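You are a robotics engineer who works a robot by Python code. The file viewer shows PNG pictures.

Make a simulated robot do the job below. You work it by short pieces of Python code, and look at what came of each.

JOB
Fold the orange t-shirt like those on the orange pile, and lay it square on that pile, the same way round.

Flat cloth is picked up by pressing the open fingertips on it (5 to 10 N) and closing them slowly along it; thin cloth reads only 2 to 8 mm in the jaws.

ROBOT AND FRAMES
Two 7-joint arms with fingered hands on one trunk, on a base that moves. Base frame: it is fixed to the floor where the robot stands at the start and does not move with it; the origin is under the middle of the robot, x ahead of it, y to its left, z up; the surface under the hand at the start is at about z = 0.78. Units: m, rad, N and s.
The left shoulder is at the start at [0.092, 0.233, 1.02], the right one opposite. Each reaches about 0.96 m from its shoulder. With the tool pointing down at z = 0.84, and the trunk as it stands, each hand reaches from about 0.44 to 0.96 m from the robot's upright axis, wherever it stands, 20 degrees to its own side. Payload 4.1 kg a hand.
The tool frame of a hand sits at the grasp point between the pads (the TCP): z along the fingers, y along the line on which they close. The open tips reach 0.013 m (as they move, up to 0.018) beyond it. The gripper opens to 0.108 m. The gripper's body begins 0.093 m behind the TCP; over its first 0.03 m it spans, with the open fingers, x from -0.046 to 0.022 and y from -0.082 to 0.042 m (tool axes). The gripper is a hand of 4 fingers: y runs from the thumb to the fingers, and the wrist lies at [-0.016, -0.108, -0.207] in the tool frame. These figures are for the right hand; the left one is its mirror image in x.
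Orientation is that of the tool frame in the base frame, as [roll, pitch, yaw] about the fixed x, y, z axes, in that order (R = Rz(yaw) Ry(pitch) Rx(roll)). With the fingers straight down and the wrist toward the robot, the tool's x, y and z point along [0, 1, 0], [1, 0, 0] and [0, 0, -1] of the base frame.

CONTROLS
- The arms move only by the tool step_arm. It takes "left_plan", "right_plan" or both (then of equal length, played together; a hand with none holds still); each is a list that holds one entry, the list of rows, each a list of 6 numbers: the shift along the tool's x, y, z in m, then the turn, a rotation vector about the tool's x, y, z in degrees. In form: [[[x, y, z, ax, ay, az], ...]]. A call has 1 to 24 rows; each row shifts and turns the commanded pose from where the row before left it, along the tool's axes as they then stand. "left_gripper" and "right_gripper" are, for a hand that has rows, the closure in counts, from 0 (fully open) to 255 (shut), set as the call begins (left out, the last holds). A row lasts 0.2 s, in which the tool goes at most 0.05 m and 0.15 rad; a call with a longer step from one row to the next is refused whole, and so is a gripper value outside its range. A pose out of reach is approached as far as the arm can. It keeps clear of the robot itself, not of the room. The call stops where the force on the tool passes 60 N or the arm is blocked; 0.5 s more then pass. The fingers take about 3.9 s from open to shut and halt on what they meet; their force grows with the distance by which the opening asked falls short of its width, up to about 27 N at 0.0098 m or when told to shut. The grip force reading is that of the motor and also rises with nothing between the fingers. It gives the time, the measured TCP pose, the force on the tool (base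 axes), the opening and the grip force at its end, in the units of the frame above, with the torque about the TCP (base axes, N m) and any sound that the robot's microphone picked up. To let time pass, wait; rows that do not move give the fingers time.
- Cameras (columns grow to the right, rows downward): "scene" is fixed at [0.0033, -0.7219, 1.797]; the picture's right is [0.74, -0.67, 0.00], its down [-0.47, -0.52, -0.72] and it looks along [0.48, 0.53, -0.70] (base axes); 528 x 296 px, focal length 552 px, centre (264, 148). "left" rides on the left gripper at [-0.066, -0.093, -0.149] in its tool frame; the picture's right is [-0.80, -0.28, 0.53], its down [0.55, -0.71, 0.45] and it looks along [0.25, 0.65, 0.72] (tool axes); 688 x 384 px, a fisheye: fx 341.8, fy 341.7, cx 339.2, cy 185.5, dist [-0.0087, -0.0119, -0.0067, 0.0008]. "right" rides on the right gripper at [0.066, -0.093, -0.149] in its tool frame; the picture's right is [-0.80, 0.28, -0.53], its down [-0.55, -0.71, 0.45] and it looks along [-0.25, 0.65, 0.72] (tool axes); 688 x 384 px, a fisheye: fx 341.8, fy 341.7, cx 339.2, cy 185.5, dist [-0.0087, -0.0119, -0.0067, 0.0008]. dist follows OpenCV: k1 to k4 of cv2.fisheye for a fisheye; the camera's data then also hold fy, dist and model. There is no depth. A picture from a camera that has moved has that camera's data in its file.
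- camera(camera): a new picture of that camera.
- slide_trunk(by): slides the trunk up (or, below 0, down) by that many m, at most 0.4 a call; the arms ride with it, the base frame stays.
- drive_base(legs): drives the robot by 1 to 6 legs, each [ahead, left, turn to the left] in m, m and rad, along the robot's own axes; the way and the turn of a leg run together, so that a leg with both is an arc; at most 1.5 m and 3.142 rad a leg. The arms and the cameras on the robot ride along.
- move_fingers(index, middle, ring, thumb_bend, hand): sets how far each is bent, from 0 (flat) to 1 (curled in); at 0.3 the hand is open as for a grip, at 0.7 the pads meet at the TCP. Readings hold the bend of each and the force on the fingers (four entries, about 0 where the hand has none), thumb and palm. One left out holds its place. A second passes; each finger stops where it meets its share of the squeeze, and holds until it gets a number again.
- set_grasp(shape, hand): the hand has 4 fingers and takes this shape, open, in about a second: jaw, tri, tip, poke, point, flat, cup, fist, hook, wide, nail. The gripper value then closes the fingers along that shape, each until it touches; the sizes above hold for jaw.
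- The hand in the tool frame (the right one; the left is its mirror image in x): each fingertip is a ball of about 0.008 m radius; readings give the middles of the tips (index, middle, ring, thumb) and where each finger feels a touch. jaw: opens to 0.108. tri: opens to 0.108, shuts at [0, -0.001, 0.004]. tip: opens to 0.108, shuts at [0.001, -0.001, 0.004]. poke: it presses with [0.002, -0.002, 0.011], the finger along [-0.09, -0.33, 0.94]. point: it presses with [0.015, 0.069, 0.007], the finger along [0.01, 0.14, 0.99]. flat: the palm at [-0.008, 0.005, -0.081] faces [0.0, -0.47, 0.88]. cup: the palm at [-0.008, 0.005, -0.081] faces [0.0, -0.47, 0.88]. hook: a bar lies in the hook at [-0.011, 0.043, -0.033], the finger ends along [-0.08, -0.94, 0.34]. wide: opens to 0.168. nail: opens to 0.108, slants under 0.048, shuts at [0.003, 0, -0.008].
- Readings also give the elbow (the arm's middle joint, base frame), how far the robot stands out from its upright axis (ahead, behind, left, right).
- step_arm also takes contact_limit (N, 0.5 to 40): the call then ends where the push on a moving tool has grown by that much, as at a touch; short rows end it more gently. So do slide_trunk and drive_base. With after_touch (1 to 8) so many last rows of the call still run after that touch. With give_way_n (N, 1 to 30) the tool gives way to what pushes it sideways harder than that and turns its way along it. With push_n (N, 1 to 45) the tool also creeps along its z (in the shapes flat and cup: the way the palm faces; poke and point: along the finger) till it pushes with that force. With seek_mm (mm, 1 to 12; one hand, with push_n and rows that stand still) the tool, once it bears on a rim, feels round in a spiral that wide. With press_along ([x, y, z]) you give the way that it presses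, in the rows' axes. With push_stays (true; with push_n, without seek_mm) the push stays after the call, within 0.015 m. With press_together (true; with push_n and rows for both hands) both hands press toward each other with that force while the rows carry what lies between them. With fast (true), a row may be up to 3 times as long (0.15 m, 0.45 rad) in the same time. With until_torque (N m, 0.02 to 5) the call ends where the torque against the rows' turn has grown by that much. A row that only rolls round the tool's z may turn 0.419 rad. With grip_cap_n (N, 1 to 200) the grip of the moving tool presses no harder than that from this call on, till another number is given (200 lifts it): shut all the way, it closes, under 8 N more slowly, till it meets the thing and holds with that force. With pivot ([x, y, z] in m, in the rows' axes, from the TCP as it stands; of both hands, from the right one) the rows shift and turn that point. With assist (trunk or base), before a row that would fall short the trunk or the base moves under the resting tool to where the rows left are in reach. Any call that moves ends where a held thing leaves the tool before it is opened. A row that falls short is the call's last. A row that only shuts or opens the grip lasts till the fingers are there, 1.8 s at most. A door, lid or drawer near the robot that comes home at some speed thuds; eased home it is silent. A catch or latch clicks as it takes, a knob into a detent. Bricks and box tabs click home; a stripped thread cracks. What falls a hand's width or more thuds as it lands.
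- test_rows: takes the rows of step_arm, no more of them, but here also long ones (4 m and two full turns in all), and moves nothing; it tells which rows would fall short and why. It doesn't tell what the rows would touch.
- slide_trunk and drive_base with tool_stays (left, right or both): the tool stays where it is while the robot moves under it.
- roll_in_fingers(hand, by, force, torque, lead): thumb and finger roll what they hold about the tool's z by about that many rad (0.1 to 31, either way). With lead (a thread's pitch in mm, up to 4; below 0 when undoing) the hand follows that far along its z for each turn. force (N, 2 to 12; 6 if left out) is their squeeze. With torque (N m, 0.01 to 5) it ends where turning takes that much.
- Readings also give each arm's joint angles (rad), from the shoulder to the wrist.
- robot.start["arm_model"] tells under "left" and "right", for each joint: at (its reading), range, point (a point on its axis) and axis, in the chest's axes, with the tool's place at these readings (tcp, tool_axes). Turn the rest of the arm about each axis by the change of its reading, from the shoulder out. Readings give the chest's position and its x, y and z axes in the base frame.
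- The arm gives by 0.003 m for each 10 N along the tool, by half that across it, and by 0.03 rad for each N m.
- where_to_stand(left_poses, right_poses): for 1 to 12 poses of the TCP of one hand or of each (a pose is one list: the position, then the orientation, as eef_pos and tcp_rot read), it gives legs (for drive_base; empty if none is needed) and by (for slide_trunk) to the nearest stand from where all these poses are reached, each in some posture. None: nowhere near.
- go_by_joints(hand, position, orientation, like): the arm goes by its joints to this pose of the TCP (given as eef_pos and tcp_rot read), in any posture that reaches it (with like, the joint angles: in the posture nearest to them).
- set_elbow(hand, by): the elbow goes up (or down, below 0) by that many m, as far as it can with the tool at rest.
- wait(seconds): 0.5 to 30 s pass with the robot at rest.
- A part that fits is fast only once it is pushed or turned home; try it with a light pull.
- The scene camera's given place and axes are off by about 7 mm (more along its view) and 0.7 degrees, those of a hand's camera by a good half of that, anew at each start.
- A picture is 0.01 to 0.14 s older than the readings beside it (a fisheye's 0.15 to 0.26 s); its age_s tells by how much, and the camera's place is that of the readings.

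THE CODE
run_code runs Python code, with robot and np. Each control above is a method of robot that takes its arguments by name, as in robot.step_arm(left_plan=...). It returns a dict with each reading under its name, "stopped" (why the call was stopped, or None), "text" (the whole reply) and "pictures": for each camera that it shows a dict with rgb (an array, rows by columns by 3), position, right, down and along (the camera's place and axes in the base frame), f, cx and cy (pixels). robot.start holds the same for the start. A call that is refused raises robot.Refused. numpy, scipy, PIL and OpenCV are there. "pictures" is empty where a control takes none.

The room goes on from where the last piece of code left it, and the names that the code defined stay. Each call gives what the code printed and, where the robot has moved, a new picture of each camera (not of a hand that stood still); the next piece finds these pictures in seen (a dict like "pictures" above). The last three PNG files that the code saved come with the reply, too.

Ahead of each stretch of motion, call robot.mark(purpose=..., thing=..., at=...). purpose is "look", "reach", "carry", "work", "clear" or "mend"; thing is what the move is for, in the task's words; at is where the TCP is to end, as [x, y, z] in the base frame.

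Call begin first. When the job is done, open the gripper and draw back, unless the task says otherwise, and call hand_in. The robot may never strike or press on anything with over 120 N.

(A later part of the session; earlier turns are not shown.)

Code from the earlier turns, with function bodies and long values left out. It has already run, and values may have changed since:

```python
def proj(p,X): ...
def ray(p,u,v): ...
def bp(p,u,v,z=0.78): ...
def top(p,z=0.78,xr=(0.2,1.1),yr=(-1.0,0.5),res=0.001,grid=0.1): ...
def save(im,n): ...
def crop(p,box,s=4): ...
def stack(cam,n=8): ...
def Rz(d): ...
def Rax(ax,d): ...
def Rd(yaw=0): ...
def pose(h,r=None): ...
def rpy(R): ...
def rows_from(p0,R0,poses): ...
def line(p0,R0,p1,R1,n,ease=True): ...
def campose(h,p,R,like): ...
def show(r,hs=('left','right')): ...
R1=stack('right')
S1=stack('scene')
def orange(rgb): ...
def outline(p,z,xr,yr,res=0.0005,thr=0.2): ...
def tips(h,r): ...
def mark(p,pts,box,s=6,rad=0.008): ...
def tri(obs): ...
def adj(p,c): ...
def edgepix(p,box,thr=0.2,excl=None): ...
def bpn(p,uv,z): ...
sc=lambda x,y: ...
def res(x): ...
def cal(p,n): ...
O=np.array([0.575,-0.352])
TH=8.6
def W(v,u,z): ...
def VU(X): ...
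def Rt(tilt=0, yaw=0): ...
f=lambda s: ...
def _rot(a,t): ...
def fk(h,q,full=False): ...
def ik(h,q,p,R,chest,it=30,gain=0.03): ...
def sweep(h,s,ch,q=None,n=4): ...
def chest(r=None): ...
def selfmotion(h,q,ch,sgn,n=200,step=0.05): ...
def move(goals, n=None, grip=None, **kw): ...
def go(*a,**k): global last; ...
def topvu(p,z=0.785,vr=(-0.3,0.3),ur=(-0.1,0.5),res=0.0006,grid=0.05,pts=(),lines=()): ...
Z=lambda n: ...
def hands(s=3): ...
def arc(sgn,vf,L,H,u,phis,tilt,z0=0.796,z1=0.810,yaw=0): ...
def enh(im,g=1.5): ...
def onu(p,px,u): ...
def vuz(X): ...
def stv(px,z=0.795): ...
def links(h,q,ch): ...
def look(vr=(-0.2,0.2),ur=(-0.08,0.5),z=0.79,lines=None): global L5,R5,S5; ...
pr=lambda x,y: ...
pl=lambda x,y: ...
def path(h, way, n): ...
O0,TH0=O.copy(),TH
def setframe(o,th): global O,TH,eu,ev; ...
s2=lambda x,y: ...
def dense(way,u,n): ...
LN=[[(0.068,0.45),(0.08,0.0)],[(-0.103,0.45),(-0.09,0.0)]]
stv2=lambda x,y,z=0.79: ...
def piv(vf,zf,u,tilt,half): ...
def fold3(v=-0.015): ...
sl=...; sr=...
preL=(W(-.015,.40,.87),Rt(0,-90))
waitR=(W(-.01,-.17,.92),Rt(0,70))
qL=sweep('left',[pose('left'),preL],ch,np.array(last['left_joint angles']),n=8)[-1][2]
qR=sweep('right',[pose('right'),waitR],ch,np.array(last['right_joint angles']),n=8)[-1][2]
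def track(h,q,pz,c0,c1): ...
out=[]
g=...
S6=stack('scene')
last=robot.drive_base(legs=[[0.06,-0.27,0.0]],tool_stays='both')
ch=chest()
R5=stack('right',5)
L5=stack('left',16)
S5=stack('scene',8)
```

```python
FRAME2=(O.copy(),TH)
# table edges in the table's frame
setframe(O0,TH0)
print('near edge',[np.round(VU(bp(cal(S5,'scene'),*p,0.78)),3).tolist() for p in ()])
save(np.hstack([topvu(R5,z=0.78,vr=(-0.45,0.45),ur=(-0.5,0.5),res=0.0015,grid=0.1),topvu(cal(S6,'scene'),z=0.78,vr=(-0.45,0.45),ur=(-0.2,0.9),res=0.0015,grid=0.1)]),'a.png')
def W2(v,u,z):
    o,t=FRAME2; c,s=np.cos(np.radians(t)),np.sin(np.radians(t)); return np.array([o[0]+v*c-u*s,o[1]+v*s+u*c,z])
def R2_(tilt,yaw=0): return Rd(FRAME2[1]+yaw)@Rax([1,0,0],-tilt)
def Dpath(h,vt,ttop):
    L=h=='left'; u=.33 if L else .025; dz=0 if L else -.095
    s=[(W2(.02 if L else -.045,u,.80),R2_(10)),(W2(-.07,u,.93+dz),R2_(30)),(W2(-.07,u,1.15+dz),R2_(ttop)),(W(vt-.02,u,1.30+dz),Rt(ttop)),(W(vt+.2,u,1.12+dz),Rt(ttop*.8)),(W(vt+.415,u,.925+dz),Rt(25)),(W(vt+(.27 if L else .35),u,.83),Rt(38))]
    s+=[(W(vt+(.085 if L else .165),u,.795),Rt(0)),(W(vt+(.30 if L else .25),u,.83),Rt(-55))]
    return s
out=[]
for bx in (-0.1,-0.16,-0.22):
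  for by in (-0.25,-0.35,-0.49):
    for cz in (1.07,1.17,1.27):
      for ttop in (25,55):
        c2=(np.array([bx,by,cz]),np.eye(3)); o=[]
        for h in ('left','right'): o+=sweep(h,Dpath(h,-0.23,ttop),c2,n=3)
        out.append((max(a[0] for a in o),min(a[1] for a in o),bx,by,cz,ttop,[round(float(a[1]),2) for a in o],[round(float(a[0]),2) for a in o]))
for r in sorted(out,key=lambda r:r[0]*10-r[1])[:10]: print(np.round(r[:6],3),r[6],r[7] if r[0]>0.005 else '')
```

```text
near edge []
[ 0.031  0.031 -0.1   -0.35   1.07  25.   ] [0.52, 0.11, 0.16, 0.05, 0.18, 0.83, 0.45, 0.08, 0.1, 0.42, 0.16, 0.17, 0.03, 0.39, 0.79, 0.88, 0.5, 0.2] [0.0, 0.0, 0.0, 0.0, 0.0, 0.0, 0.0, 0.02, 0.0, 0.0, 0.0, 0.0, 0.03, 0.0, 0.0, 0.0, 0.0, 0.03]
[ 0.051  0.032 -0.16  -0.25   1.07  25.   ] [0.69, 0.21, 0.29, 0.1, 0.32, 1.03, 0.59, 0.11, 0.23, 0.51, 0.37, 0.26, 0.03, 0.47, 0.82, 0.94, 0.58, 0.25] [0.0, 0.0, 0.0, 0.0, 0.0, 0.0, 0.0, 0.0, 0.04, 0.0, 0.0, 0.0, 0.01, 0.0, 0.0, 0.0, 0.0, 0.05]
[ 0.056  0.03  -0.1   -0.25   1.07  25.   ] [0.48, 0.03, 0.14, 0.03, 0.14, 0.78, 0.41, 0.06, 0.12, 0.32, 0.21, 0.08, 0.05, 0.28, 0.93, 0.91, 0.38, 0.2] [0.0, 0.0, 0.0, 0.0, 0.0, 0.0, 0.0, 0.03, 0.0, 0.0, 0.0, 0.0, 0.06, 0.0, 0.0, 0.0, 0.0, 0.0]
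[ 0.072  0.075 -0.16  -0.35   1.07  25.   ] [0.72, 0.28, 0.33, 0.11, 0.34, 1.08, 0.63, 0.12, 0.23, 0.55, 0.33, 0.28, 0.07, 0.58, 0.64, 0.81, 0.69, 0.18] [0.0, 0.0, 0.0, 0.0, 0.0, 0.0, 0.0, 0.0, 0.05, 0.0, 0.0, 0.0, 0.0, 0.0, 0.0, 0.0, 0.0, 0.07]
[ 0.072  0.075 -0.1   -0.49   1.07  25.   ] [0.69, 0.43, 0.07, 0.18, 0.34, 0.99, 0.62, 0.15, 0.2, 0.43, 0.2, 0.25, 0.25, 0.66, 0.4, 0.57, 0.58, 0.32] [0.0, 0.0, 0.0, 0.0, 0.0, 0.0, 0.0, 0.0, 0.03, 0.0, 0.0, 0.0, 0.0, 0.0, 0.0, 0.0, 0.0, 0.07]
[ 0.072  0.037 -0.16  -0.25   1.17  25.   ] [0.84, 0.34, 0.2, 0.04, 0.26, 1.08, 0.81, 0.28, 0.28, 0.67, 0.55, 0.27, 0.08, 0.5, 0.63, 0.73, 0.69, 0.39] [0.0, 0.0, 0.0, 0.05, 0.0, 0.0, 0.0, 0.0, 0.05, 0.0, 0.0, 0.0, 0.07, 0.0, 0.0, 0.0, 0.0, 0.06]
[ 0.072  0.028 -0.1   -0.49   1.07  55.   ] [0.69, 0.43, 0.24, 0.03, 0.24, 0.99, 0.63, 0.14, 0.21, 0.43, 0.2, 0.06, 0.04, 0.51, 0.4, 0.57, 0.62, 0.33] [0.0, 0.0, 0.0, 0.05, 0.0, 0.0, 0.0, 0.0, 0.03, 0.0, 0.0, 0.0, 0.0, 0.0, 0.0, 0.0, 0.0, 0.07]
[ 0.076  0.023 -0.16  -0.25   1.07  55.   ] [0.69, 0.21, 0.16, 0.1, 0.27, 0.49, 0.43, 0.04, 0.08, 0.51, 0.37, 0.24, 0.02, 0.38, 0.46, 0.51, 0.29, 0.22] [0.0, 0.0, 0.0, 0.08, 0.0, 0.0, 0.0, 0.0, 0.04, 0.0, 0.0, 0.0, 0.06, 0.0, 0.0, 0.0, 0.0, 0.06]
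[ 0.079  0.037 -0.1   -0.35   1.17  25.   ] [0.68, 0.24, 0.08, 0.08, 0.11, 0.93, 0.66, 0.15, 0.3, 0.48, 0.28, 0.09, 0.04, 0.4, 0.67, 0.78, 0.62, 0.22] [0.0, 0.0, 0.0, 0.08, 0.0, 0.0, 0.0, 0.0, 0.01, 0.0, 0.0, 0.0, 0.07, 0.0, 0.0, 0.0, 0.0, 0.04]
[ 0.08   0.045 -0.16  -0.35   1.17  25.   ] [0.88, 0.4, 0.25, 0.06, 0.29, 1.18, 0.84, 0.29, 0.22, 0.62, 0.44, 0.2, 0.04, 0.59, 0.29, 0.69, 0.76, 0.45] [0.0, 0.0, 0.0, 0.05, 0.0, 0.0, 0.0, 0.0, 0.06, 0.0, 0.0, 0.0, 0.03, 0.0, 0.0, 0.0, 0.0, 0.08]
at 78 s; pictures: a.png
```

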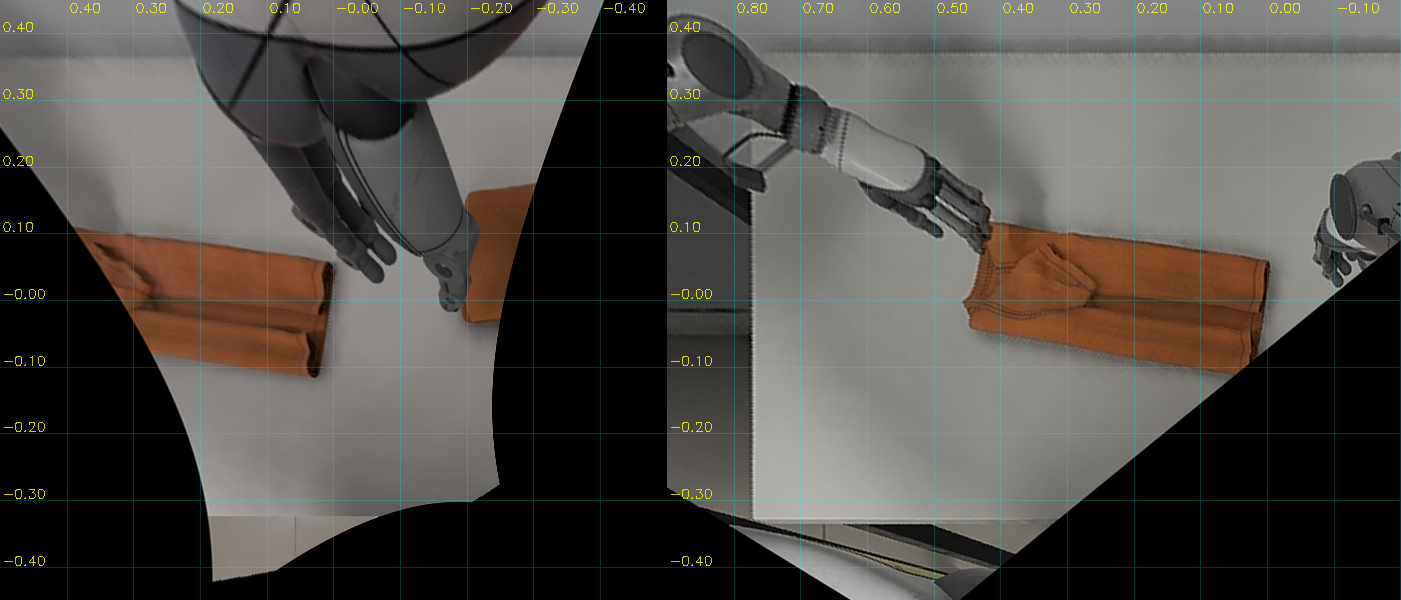

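```python
def Dpath(h,vt,ttop,tg=0):
    L=h=='left'; u=.325 if L else .026; dz=0 if L else -.095
    return [(W2(.02 if L else -.045,u,.80),R2_(10)),(W2(.01 if L else -.055,u,.80),R2_(26)),(W2(-.07,u,.93+dz),R2_(26)),(W2(-.07,u,1.15+dz),R2_(ttop)),(W(vt-.02,u,1.30+dz),Rt(ttop)),(W(vt+.2,u,1.12+dz),Rt(ttop)),(W(vt+.415,u,.925+dz),Rt(25)),(W(vt+(.27 if L else .35),u,.83),Rt(38))]
out=[]
for bx in (-0.06,-0.11,-0.16,-0.21):
  for by in (-0.33,-0.41,-0.49):
    for cz in (1.07,1.17,1.27):
      for ttop in (12,26):
        c2=(np.array([bx,by,cz]),np.eye(3)); o=[]
        for h in ('left','right'): o+=sweep(h,Dpath(h,-0.20,ttop),c2,n=2)
        out.append((max(a[0] for a in o),min(a[1] for a in o),bx,by,cz,ttop,[round(float(a[1]),2) for a in o],round(min(a[2][3] for a in o),2),[round(float(a[0]),2) for a in o]))
for r in sorted(out,key=lambda r:r[0]*10-r[1])[:14]: print(np.round(r[:6],3),r[6],r[7],r[8] if r[0]>0.005 else '')
```

```text
[ 0.     0.201 -0.16  -0.33   1.07  12.   ] [0.71, 0.65, 0.25, 0.46, 0.2, 0.52, 1.2, 0.71, 0.56, 0.44, 0.36, 0.32, 0.28, 0.74, 0.44, 0.78] 0.48 
[ 0.     0.166 -0.11  -0.41   1.07  12.   ] [0.6, 0.58, 0.21, 0.4, 0.17, 0.42, 1.05, 0.62, 0.43, 0.28, 0.21, 0.26, 0.29, 0.69, 0.52, 0.7] 0.72 
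[ 0.     0.123 -0.11  -0.41   1.07  26.   ] [0.6, 0.58, 0.21, 0.25, 0.12, 0.28, 1.05, 0.62, 0.43, 0.28, 0.21, 0.17, 0.14, 0.58, 0.52, 0.7] 0.73 
[ 0.     0.111 -0.16  -0.33   1.07  26.   ] [0.71, 0.65, 0.25, 0.31, 0.14, 0.37, 1.22, 0.71, 0.56, 0.44, 0.36, 0.26, 0.11, 0.62, 0.45, 0.79] 0.48 
[ 0.     0.105 -0.11  -0.33   1.07  12.   ] [0.53, 0.5, 0.1, 0.31, 0.14, 0.36, 0.97, 0.55, 0.45, 0.31, 0.22, 0.23, 0.17, 0.56, 0.74, 0.87] 0.99 
[ 0.     0.092 -0.06  -0.41   1.07  12.   ] [0.45, 0.45, 0.1, 0.28, 0.1, 0.28, 0.84, 0.48, 0.34, 0.16, 0.09, 0.23, 0.21, 0.53, 0.66, 0.76] 1.09 
[ 0.004  0.048 -0.11  -0.41   1.17  12.   ] [0.76, 0.78, 0.33, 0.27, 0.05, 0.34, 1.15, 0.83, 0.49, 0.38, 0.29, 0.06, 0.12, 0.68, 0.24, 0.47] 0.27 
[ 0.02   0.116 -0.11  -0.49   1.07  26.   ] [0.71, 0.71, 0.38, 0.39, 0.21, 0.4, 1.17, 0.71, 0.45, 0.31, 0.24, 0.21, 0.27, 0.67, 0.12, 0.29] 0.25 [0.0, 0.0, 0.0, 0.0, 0.0, 0.0, 0.0, 0.0, 0.0, 0.0, 0.0, 0.0, 0.0, 0.0, 0.02, 0.0]
[ 0.013  0.042 -0.11  -0.33   1.07  26.   ] [0.53, 0.5, 0.1, 0.16, 0.07, 0.23, 0.98, 0.56, 0.45, 0.31, 0.22, 0.15, 0.04, 0.46, 0.72, 0.85] 0.98 [0.0, 0.0, 0.0, 0.0, 0.0, 0.0, 0.0, 0.0, 0.0, 0.0, 0.0, 0.0, 0.01, 0.0, 0.0, 0.0]
[ 0.021  0.06  -0.16  -0.33   1.17  12.   ] [0.86, 0.85, 0.36, 0.34, 0.06, 0.43, 1.15, 0.93, 0.63, 0.55, 0.47, 0.22, 0.1, 0.72, 0.06, 0.58] 0.22 [0.0, 0.0, 0.0, 0.0, 0.0, 0.0, 0.0, 0.0, 0.0, 0.0, 0.0, 0.0, 0.0, 0.0, 0.02, 0.0]
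[ 0.022  0.066 -0.16  -0.41   1.07  26.   ] [0.77, 0.73, 0.34, 0.38, 0.19, 0.43, 1.18, 0.78, 0.53, 0.41, 0.33, 0.25, 0.24, 0.73, 0.07, 0.28] 0.26 [0.0, 0.0, 0.0, 0.0, 0.0, 0.0, 0.0, 0.0, 0.0, 0.0, 0.0, 0.0, 0.0, 0.0, 0.02, 0.0]
[ 0.029  0.03  -0.11  -0.33   1.17  12.   ] [0.69, 0.7, 0.22, 0.18, 0.03, 0.28, 1.09, 0.77, 0.52, 0.42, 0.34, 0.07, 0.09, 0.55, 0.59, 0.75] 0.71 [0.0, 0.0, 0.0, 0.0, 0.01, 0.0, 0.0, 0.0, 0.0, 0.0, 0.0, 0.0, 0.03, 0.0, 0.0, 0.0]
[ 0.032  0.043 -0.06  -0.49   1.17  26.   ] [0.73, 0.79, 0.41, 0.27, 0.04, 0.23, 1.05, 0.78, 0.39, 0.26, 0.17, 0.12, 0.09, 0.62, 0.17, 0.45] 0.3 [0.0, 0.0, 0.0, 0.0, 0.03, 0.0, 0.0, 0.0, 0.0, 0.0, 0.0, 0.0, 0.0, 0.0, 0.0, 0.0]
[ 0.035  0.077 -0.06  -0.33   1.07  12.   ] [0.38, 0.35, 0.13, 0.17, 0.17, 0.2, 0.77, 0.4, 0.32, 0.17, 0.08, 0.15, 0.08, 0.4, 0.85, 0.92] 1.27 [0.0, 0.0, 0.04, 0.0, 0.0, 0.0, 0.0, 0.0, 0.0, 0.0, 0.0, 0.0, 0.0, 0.0, 0.0, 0.0]
at 78 s; pictures: none, as the robot has not moved
```

```python
setframe(*FRAME2)
gL=W(.030,.320,.835); gR=W(-.041,.027,.835)
robot.mark(purpose='mend',thing='orange t-shirt: turn it face down, by the near cuff and hem corner',at=gL.tolist())
last=robot.drive_base(legs=[[-0.135,0.14,0.0]],tool_stays='both'); show(last)
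last=robot.slide_trunk(by=-0.17,tool_stays='both'); show(last); ch=chest(); print(ch[0])
g={'left':path('left',[(W(.01,.35,.868),Rt(5,-40)),(gL,Rt(11))],14),'right':path('right',[(W(-.035,-.02,.885),Rt(5,22)),(gR,Rt(9))],14)}
print(robot.test_rows(**move(g))['text'][:300])
```

```text
t 82.9 stopped None
left [0.5473, 0.0434, 0.8695] [-180.    -0.2   -1.8] F [-1.1, 0.8, 0.0] open 0.0434 gf 0.0 ff [0.0, 0.0, 0.0, 0.1, 0.1, 0.1] q [1.063, 0.855, -1.075, 0.77, 2.089, -1.37, -1.653] elb [0.24, 0.096, 1.19]
right [0.5336, -0.5267, 0.9195] [-180.     0.1  157.9] F [1.1, 0.3, -1.1] open 0.0476 gf 0.1 ff [0.0, 0.0, 0.0, 0.0, 0.1, 0.1] q [1.328, 0.969, -1.59, 1.632, 1.829, -0.553, -0.449] elb [0.249, -0.815, 1.277]
t 85.9 stopped None
left [0.5466, 0.0431, 0.8708] [-180.    -0.2   -1.8] F [0.3, 1.2, -0.1] open 0.0434 gf 0.0 ff [0.0, 0.1, 0.0, 0.0, 0.1, 0.0] q [1.23, 1.073, -1.068, 1.056, 2.159, -1.478, -1.401] elb [0.218, 0.141, 1.11]
right [0.5331, -0.5264, 0.921] [-180.     0.2  157.9] F [1.5, 0.4, -0.8] open 0.0476 gf 0.1 ff [0.1, 0.0, 0.0, 0.0, 0.0, 0.0] q [1.55, 1.103, -1.485, 1.723, 1.974, -0.785, -0.384] elb [0.228, -0.831, 1.195]
[-0.1475 -0.3549  1.1027]
every row is in reach
left fingertips at the last pose, as now bent (base frame): [[0.616, -0.042, 0.836], [0.618, -0.024, 0.836], [0.618, -0.006, 0.84], [0.558, -0.03, 0.825]]
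right fingertips at the last pose, as now bent (base frame): [[0.54, -0.316, 0.835], [0.539, -0.335, 0.835], [0.538, -0.352
at 86 s; pictures: scene
```

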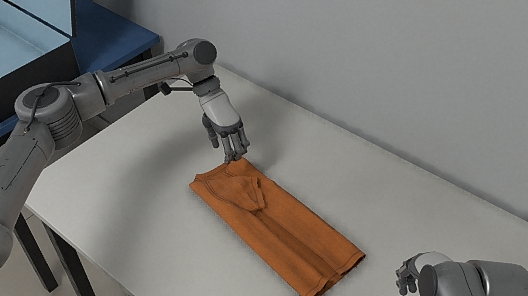

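```python
S7=stack('scene')
go(g,grip={'left':168,'right':176})
L7=stack('left',6); R7=stack('right',6)
save(enh(np.hstack([topvu(L7,z=0.80,vr=(-0.08,0.10),ur=(0.22,0.42),res=0.0003,grid=0.02,pts=tips('left',last)),topvu(R7,z=0.80,vr=(-0.12,0.06),ur=(-0.05,0.15),res=0.0003,grid=0.02,pts=tips('right',last))])),'b.png')
save(enh(np.hstack([crop(L7,(250,130,520,384),3),crop(R7,(170,130,440,384),3)])),'a.png')
save(enh(topvu(cal(S7,'scene'),z=0.80,vr=(-0.12,0.1),ur=(-0.03,0.46),res=0.0004,grid=0.02)),'s.png')
ch=chest()
for h in ('left','right'): print(h,{k:np.round(a,3).tolist() for k,a in links(h,np.array(last[h+'_joint angles']),ch).items()})
```

```text
t 89.3 stopped None
left [0.5871, -0.0332, 0.8342] [169.    0.1  88.1] F [0.8, 0.6, -0.8] open 0.0348 gf 0.0 ff [0.1, 0.0, 0.1, 0.0, 0.1, 0.1] q [1.019, 1.19, -1.272, 1.82, 0.572, -0.829, 1.258] elb [0.165, 0.186, 1.071]
right [0.5074, -0.323, 0.8342] [171.1  -0.1  88.4] F [1.6, 0.0, 0.5] open 0.0322 gf 0.1 ff [0.0, 0.0, 0.1, 0.1, 0.0, 0.0] q [1.459, 0.56, -1.639, 1.899, 0.599, -1.4, 1.908] elb [0.3141, -0.666, 1.1]
left {'j6': [0.439, -0.01, 1.019], 'fore': [0.397, -0.029, 0.973], 'j5': [0.255, 0.134, 1.035], 'elb': [0.166, 0.188, 1.069], 'ax6': [-0.644, -0.289, -0.709]}
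right {'j6': [0.365, -0.335, 1.024], 'fore': [0.322, -0.355, 0.98], 'j5': [0.339, -0.564, 1.059], 'elb': [0.316, -0.664, 1.1], 'ax6': [0.664, 0.31, 0.68]}
at 89 s; pictures: scene, right, left, b.png, a.png, s.png
```

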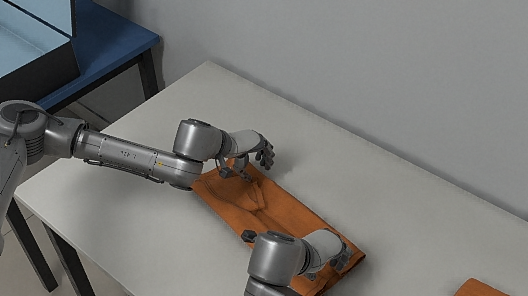

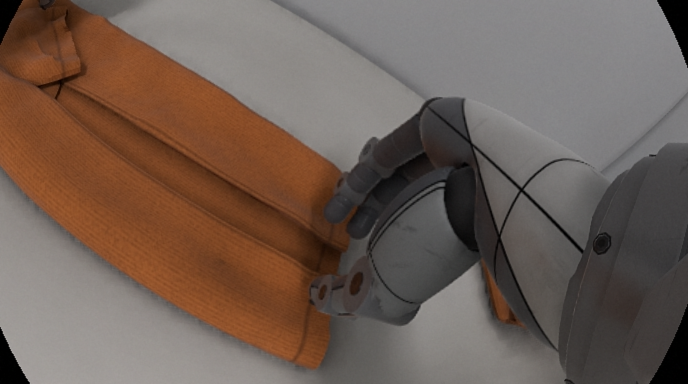

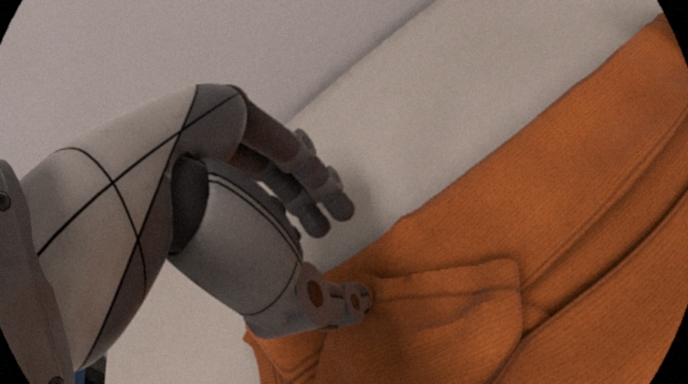

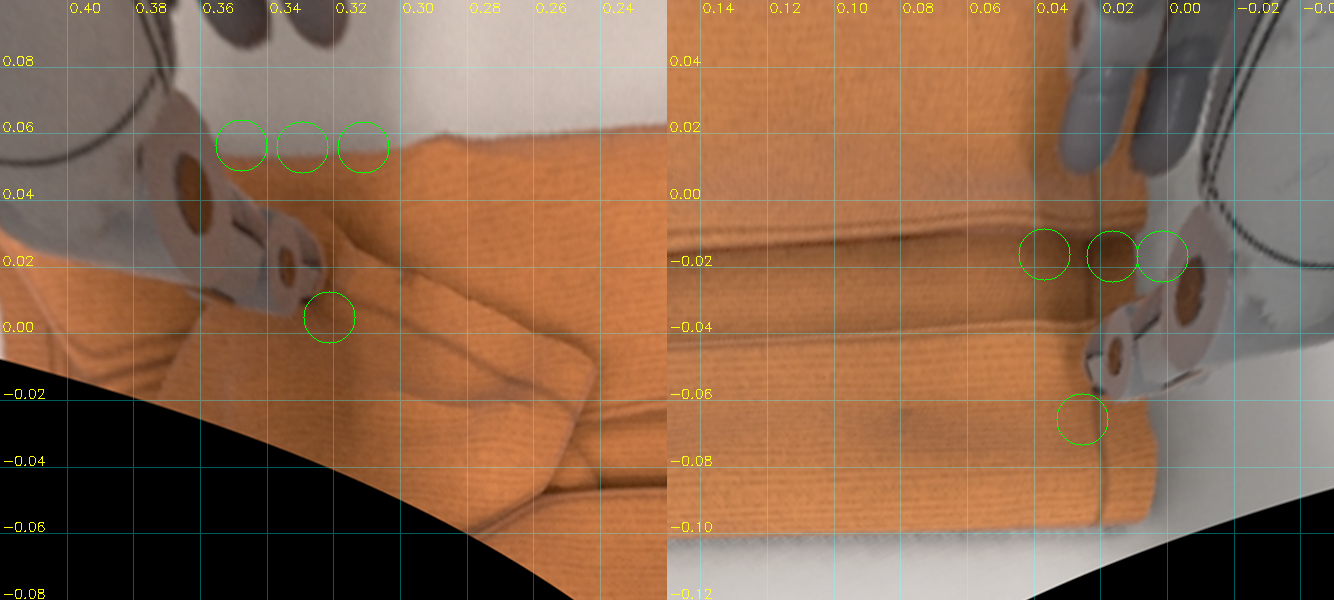

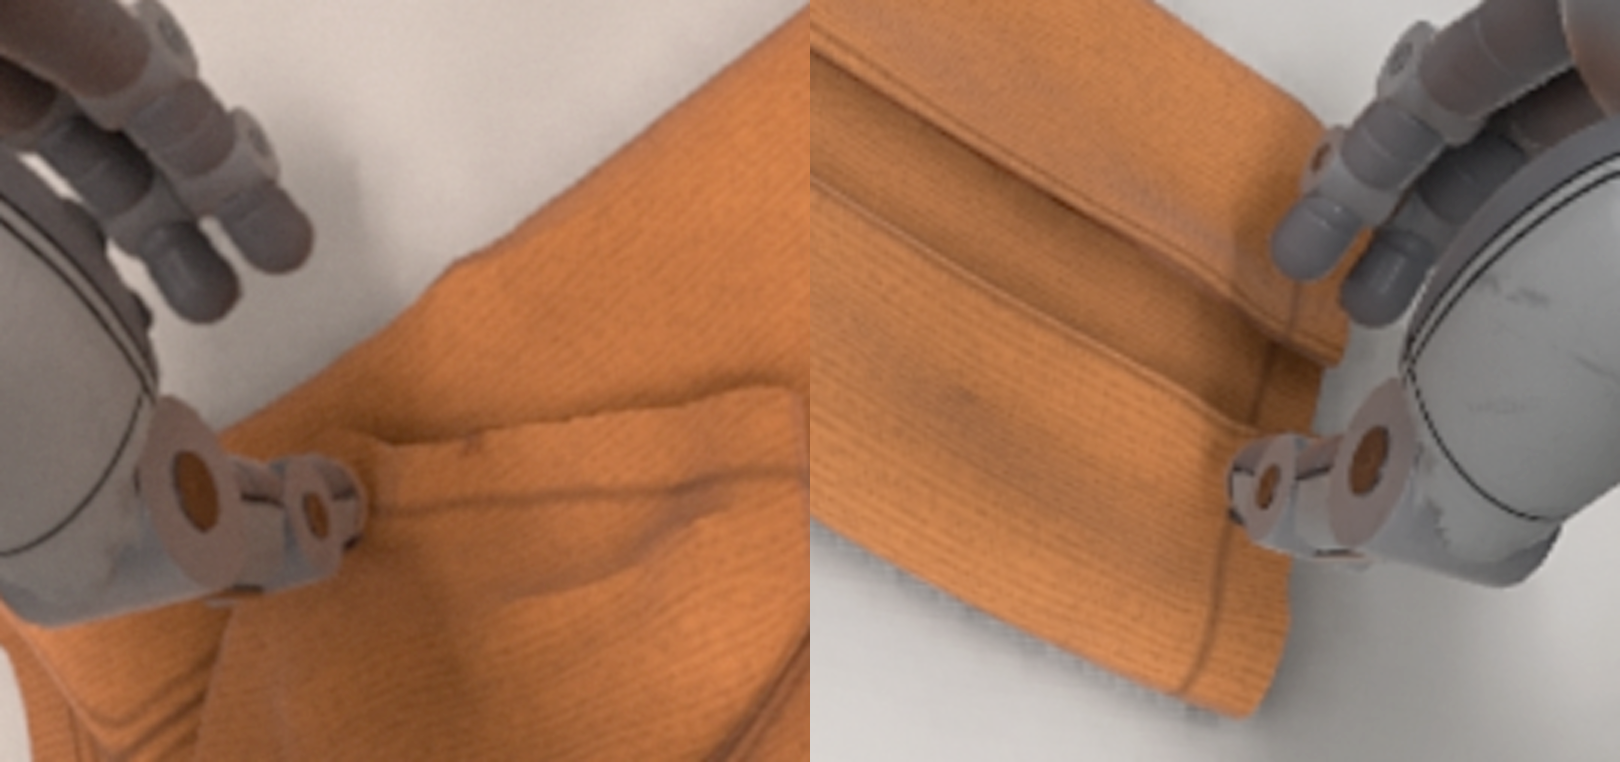

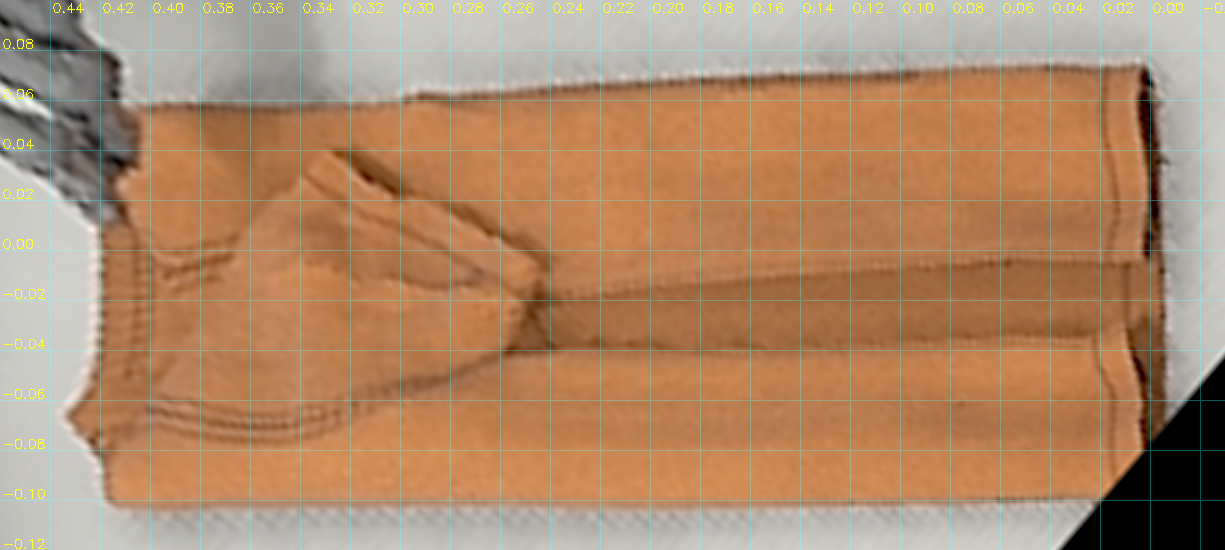

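```python
go({'left':(W(.025,.321,.807),Rt(11)),'right':(W(-.045,.028,.804),Rt(9))},3)
last=robot.step_arm(left_plan=Z(5),right_plan=Z(5),push_n=5); show(last)
print(np.round([vuz(t) for t in tips('left',last)],4),np.round([vuz(t) for t in tips('right',last)],4))
L7=stack('left',6); R7=stack('right',6)
save(enh(np.hstack([crop(L7,(270,150,470,360),4),crop(R7,(210,150,410,360),4)])),'a.png')
```

```text
t 91.1 stopped None
left [0.5833, -0.0318, 0.8067] [169.1   0.2  88.6] F [-0.2, 0.9, -1.2] open 0.0348 gf 0.0 ff [0.0, 0.0, 0.0, 0.0, 0.1, 0.0] q [0.963, 1.166, -1.265, 1.799, 0.508, -0.815, 1.288] elb [0.162, 0.1851, 1.053]
right [0.5037, -0.3223, 0.8045] [171.    0.2  88.1] F [1.0, -0.3, 0.8] open 0.0322 gf 0.0 ff [0.1, 0.1, 0.0, 0.1, 0.0, 0.1] q [1.41, 0.532, -1.663, 1.871, 0.543, -1.401, 1.925] elb [0.313, -0.662, 1.078]
t 92.5 stopped None
left [0.5839, -0.0325, 0.8021] [169.2   0.1  88.5] F [-1.0, 1.6, 4.8] open 0.0367 gf 0.0 ff [0.0, 0.0, 0.0, 0.0, 0.0, 0.1] q [0.958, 1.155, -1.265, 1.785, 0.504, -0.81, 1.285] elb [0.164, 0.183, 1.049]
right [0.5038, -0.3226, 0.7998] [171.1   0.2  88.1] F [-0.3, -0.9, 4.1] open 0.0323 gf 0.2 ff [0.0, 0.0, 0.0, 0.0, 0.0, 0.0] q [1.401, 0.527, -1.665, 1.861, 0.538, -1.395, 1.923] elb [0.313, -0.662, 1.074]
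[[0.0527 0.3119 0.8017]
 [0.0524 0.3309 0.8029]
 [0.0531 0.3485 0.8066]
 [0.0016 0.3216 0.7942]] [[-0.0197  0.0371  0.7991]
 [-0.0204  0.0168  0.7996]
 [-0.0207  0.0017  0.8036]
 [-0.0692  0.0259  0.7926]]
at 93 s; pictures: scene, right, left, a.png
```

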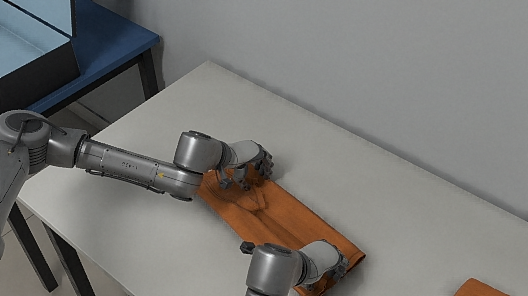

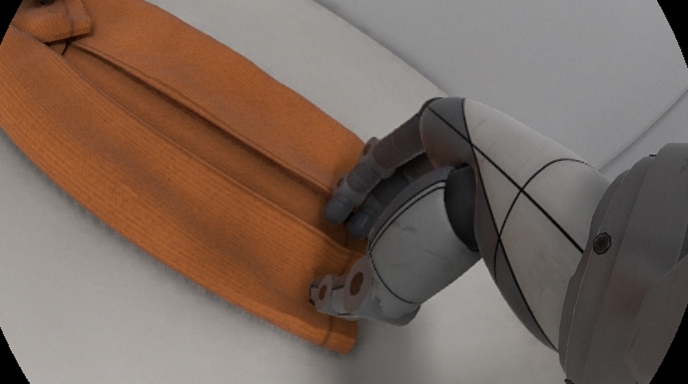

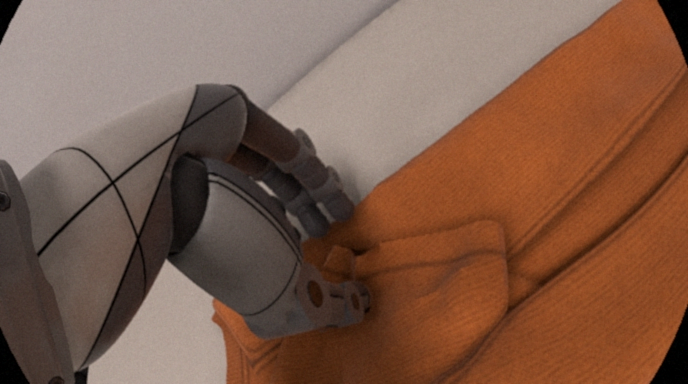

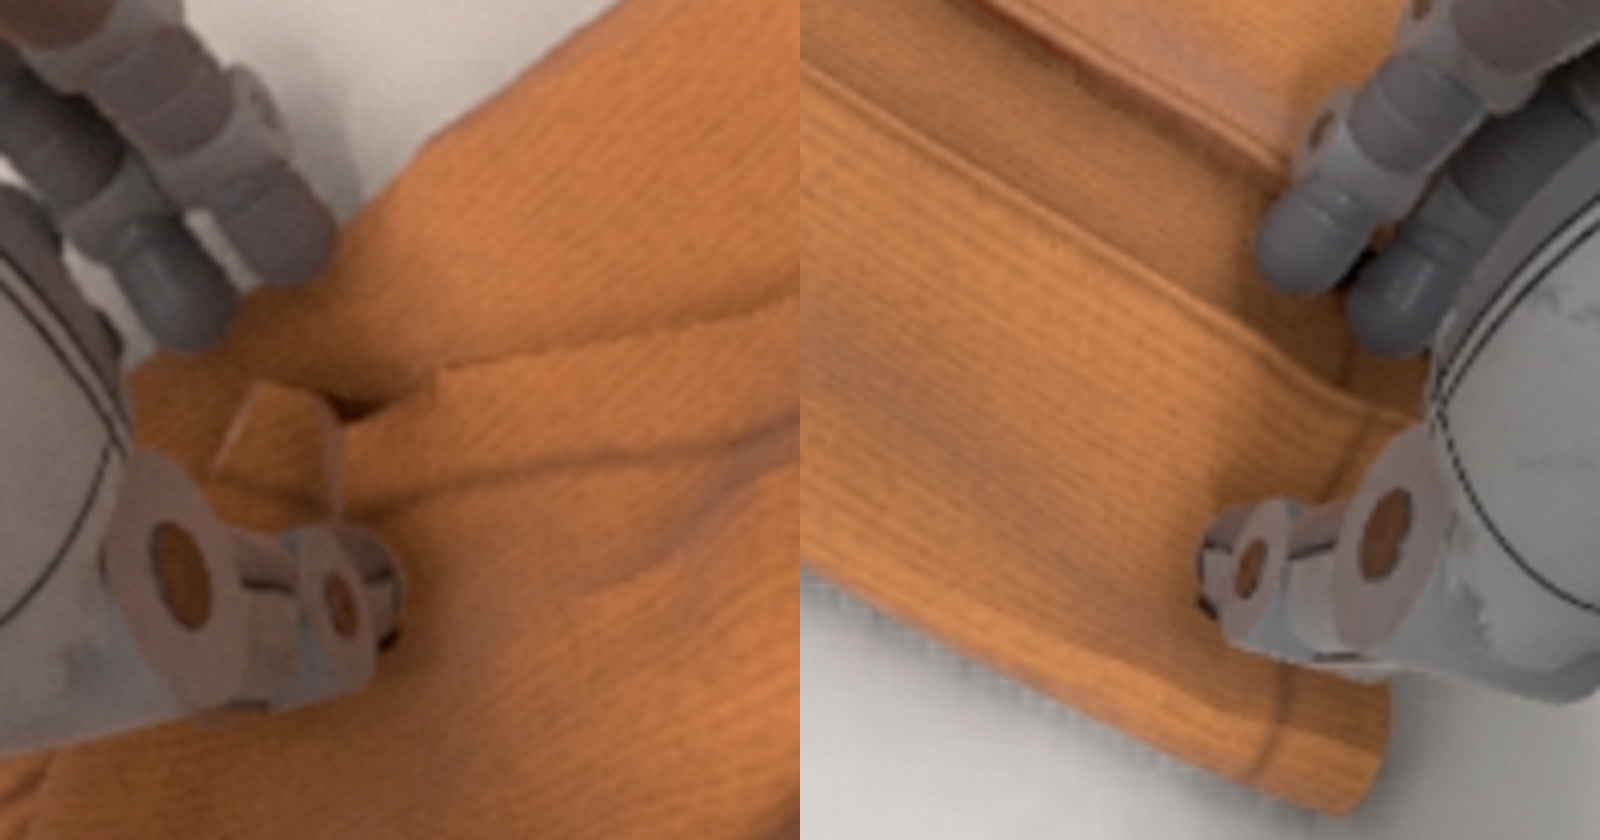

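```python
def thumbroll(h,tilts,ys):
    th=tips(h,last)[3]; t0=np.array(last[h+'_fingertips'][3]); o=[]
    for t,y in zip(tilts,ys):
        R=Rt(t); o.append((th-R@np.array([t0[0],y,0.0032]),R))
    return o
gl=thumbroll('left',[11.7,13.3,15.5,18,21,23,24,24,24,24],[-.0235,-.021,-.018,-.015,-.0125,-.011,-.011,-.011,-.011,-.011])
gr=thumbroll('right',[9.7,11,13,15.5,18.5,21,22,22,22,22],[-.022,-.019,-.0165,-.0135,-.0115,-.010,-.010,-.010,-.010,-.010])
go({'left':gl,'right':gr},grip={'left':255,'right':255},push_n=5)
print(np.round([vuz(t) for t in tips('left',last)],4),np.round([vuz(t) for t in tips('right',last)],4))
L7=stack('left',6); R7=stack('right',6)
save(enh(np.hstack([crop(L7,(270,150,470,360),4),crop(R7,(210,150,410,360),4)])),'a.png')
```

```text
t 95.0 stopped None
left [0.5689, -0.0321, 0.7986] [155.9  -0.3  88.2] F [2.0, 0.4, 3.2] open 0.0 gf 27.3 ff [0.0, 0.1, 0.0, 0.0, 0.0, 0.0] q [0.724, 1.147, -1.121, 1.833, 0.037, -0.768, 1.497] elb [0.123, 0.197, 1.0]
right [0.488, -0.3222, 0.7982] [157.9  -0.1  88.2] F [0.8, -1.2, 5.5] open 0.0 gf 26.7 ff [0.0, 0.0, 0.0, 0.0, 0.0, 0.0] q [1.347, 0.501, -1.752, 1.925, 0.234, -1.546, 2.058] elb [0.309, -0.66, 1.047]
[[0.0156 0.3097 0.7967]
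 [0.0119 0.3308 0.7949]
 [0.0112 0.3487 0.7979]
 [0.0111 0.3177 0.7951]] [[-0.0552  0.0381  0.7951]
 [-0.055   0.0197  0.7954]
 [-0.0603  0.0011  0.7981]
 [-0.0661  0.0292  0.7931]]
at 95 s; pictures: scene, right, left, a.png
```

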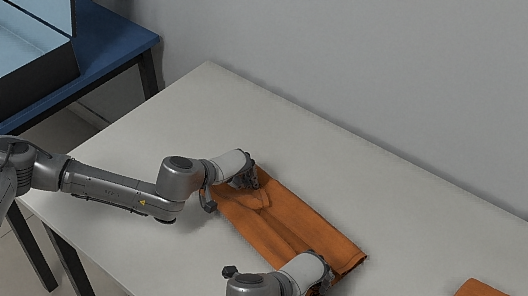

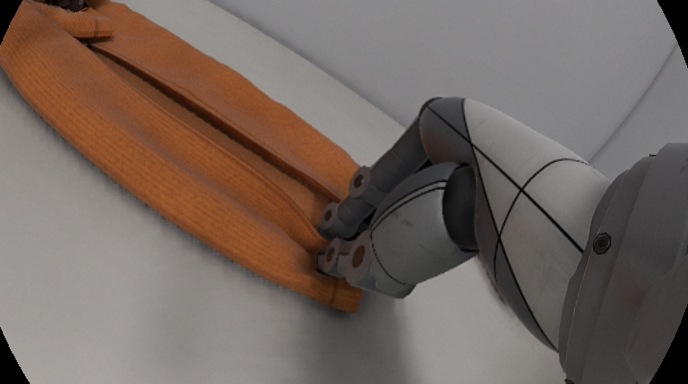

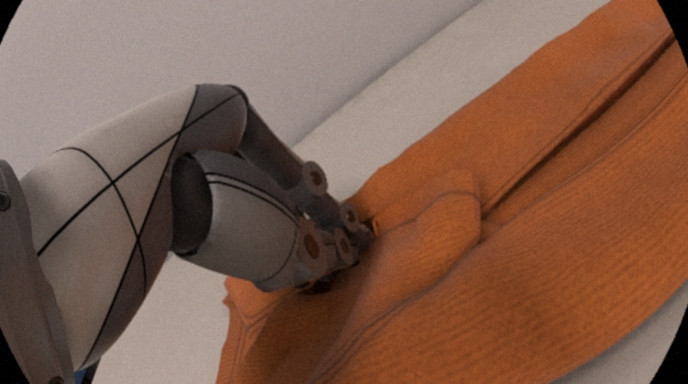

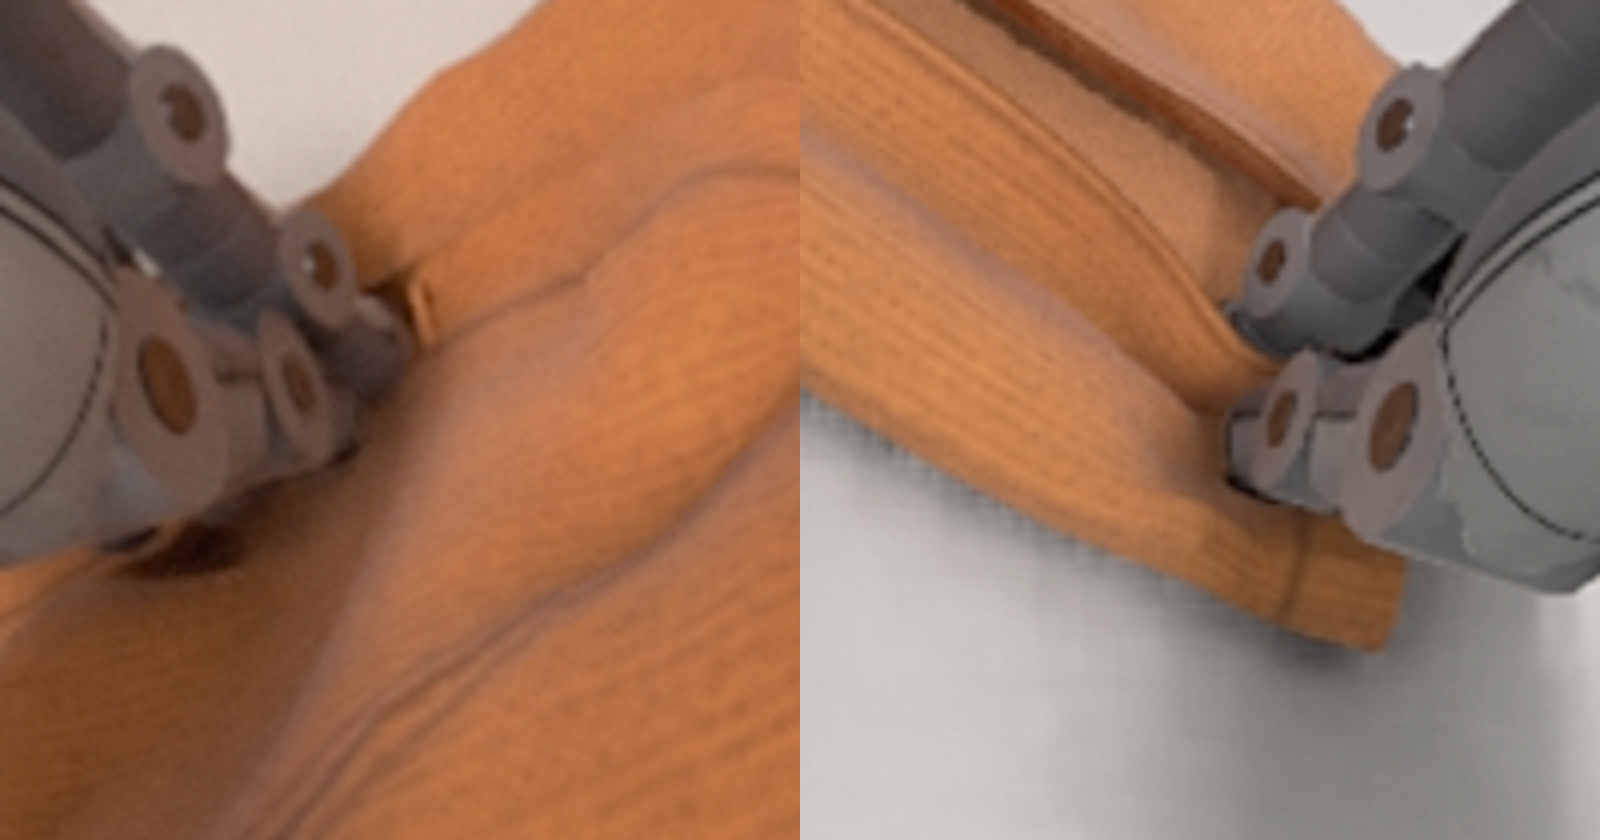

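```python
pL=vuz(pose('left')[0]); pR=vuz(pose('right')[0]); print(pL,pR)
go({'left':(W(pL[0]-.008,pL[1],.842),Rt(22)),'right':(W(pR[0]-.008,pR[1],.822),Rt(21))},4)
look(vr=(-0.22,0.15),lines=LN)
```

```text
[0.0112 0.3203 0.7986] [-0.0608  0.0279  0.7982]
t 96.5 stopped None
left [0.5607, -0.0309, 0.8406] [157.8   0.1  88.4] F [1.5, -0.4, -1.1] open 0.0 gf 15.3 ff [0.1, 0.0, 0.1, 0.1, 0.0, 0.1] q [0.794, 1.223, -1.122, 1.936, 0.188, -0.824, 1.443] elb [0.122, 0.207, 1.035]
right [0.4811, -0.3221, 0.8197] [158.8   0.1  88.2] F [1.6, -1.0, -2.0] open 0.0 gf 26.7 ff [0.0, 0.1, 0.1, 0.0, 0.1, 0.1] q [1.367, 0.518, -1.714, 1.979, 0.279, -1.581, 2.032] elb [0.31, -0.663, 1.058]
at 97 s; pictures: scene, right, left, s.png, a.png, b.png
```

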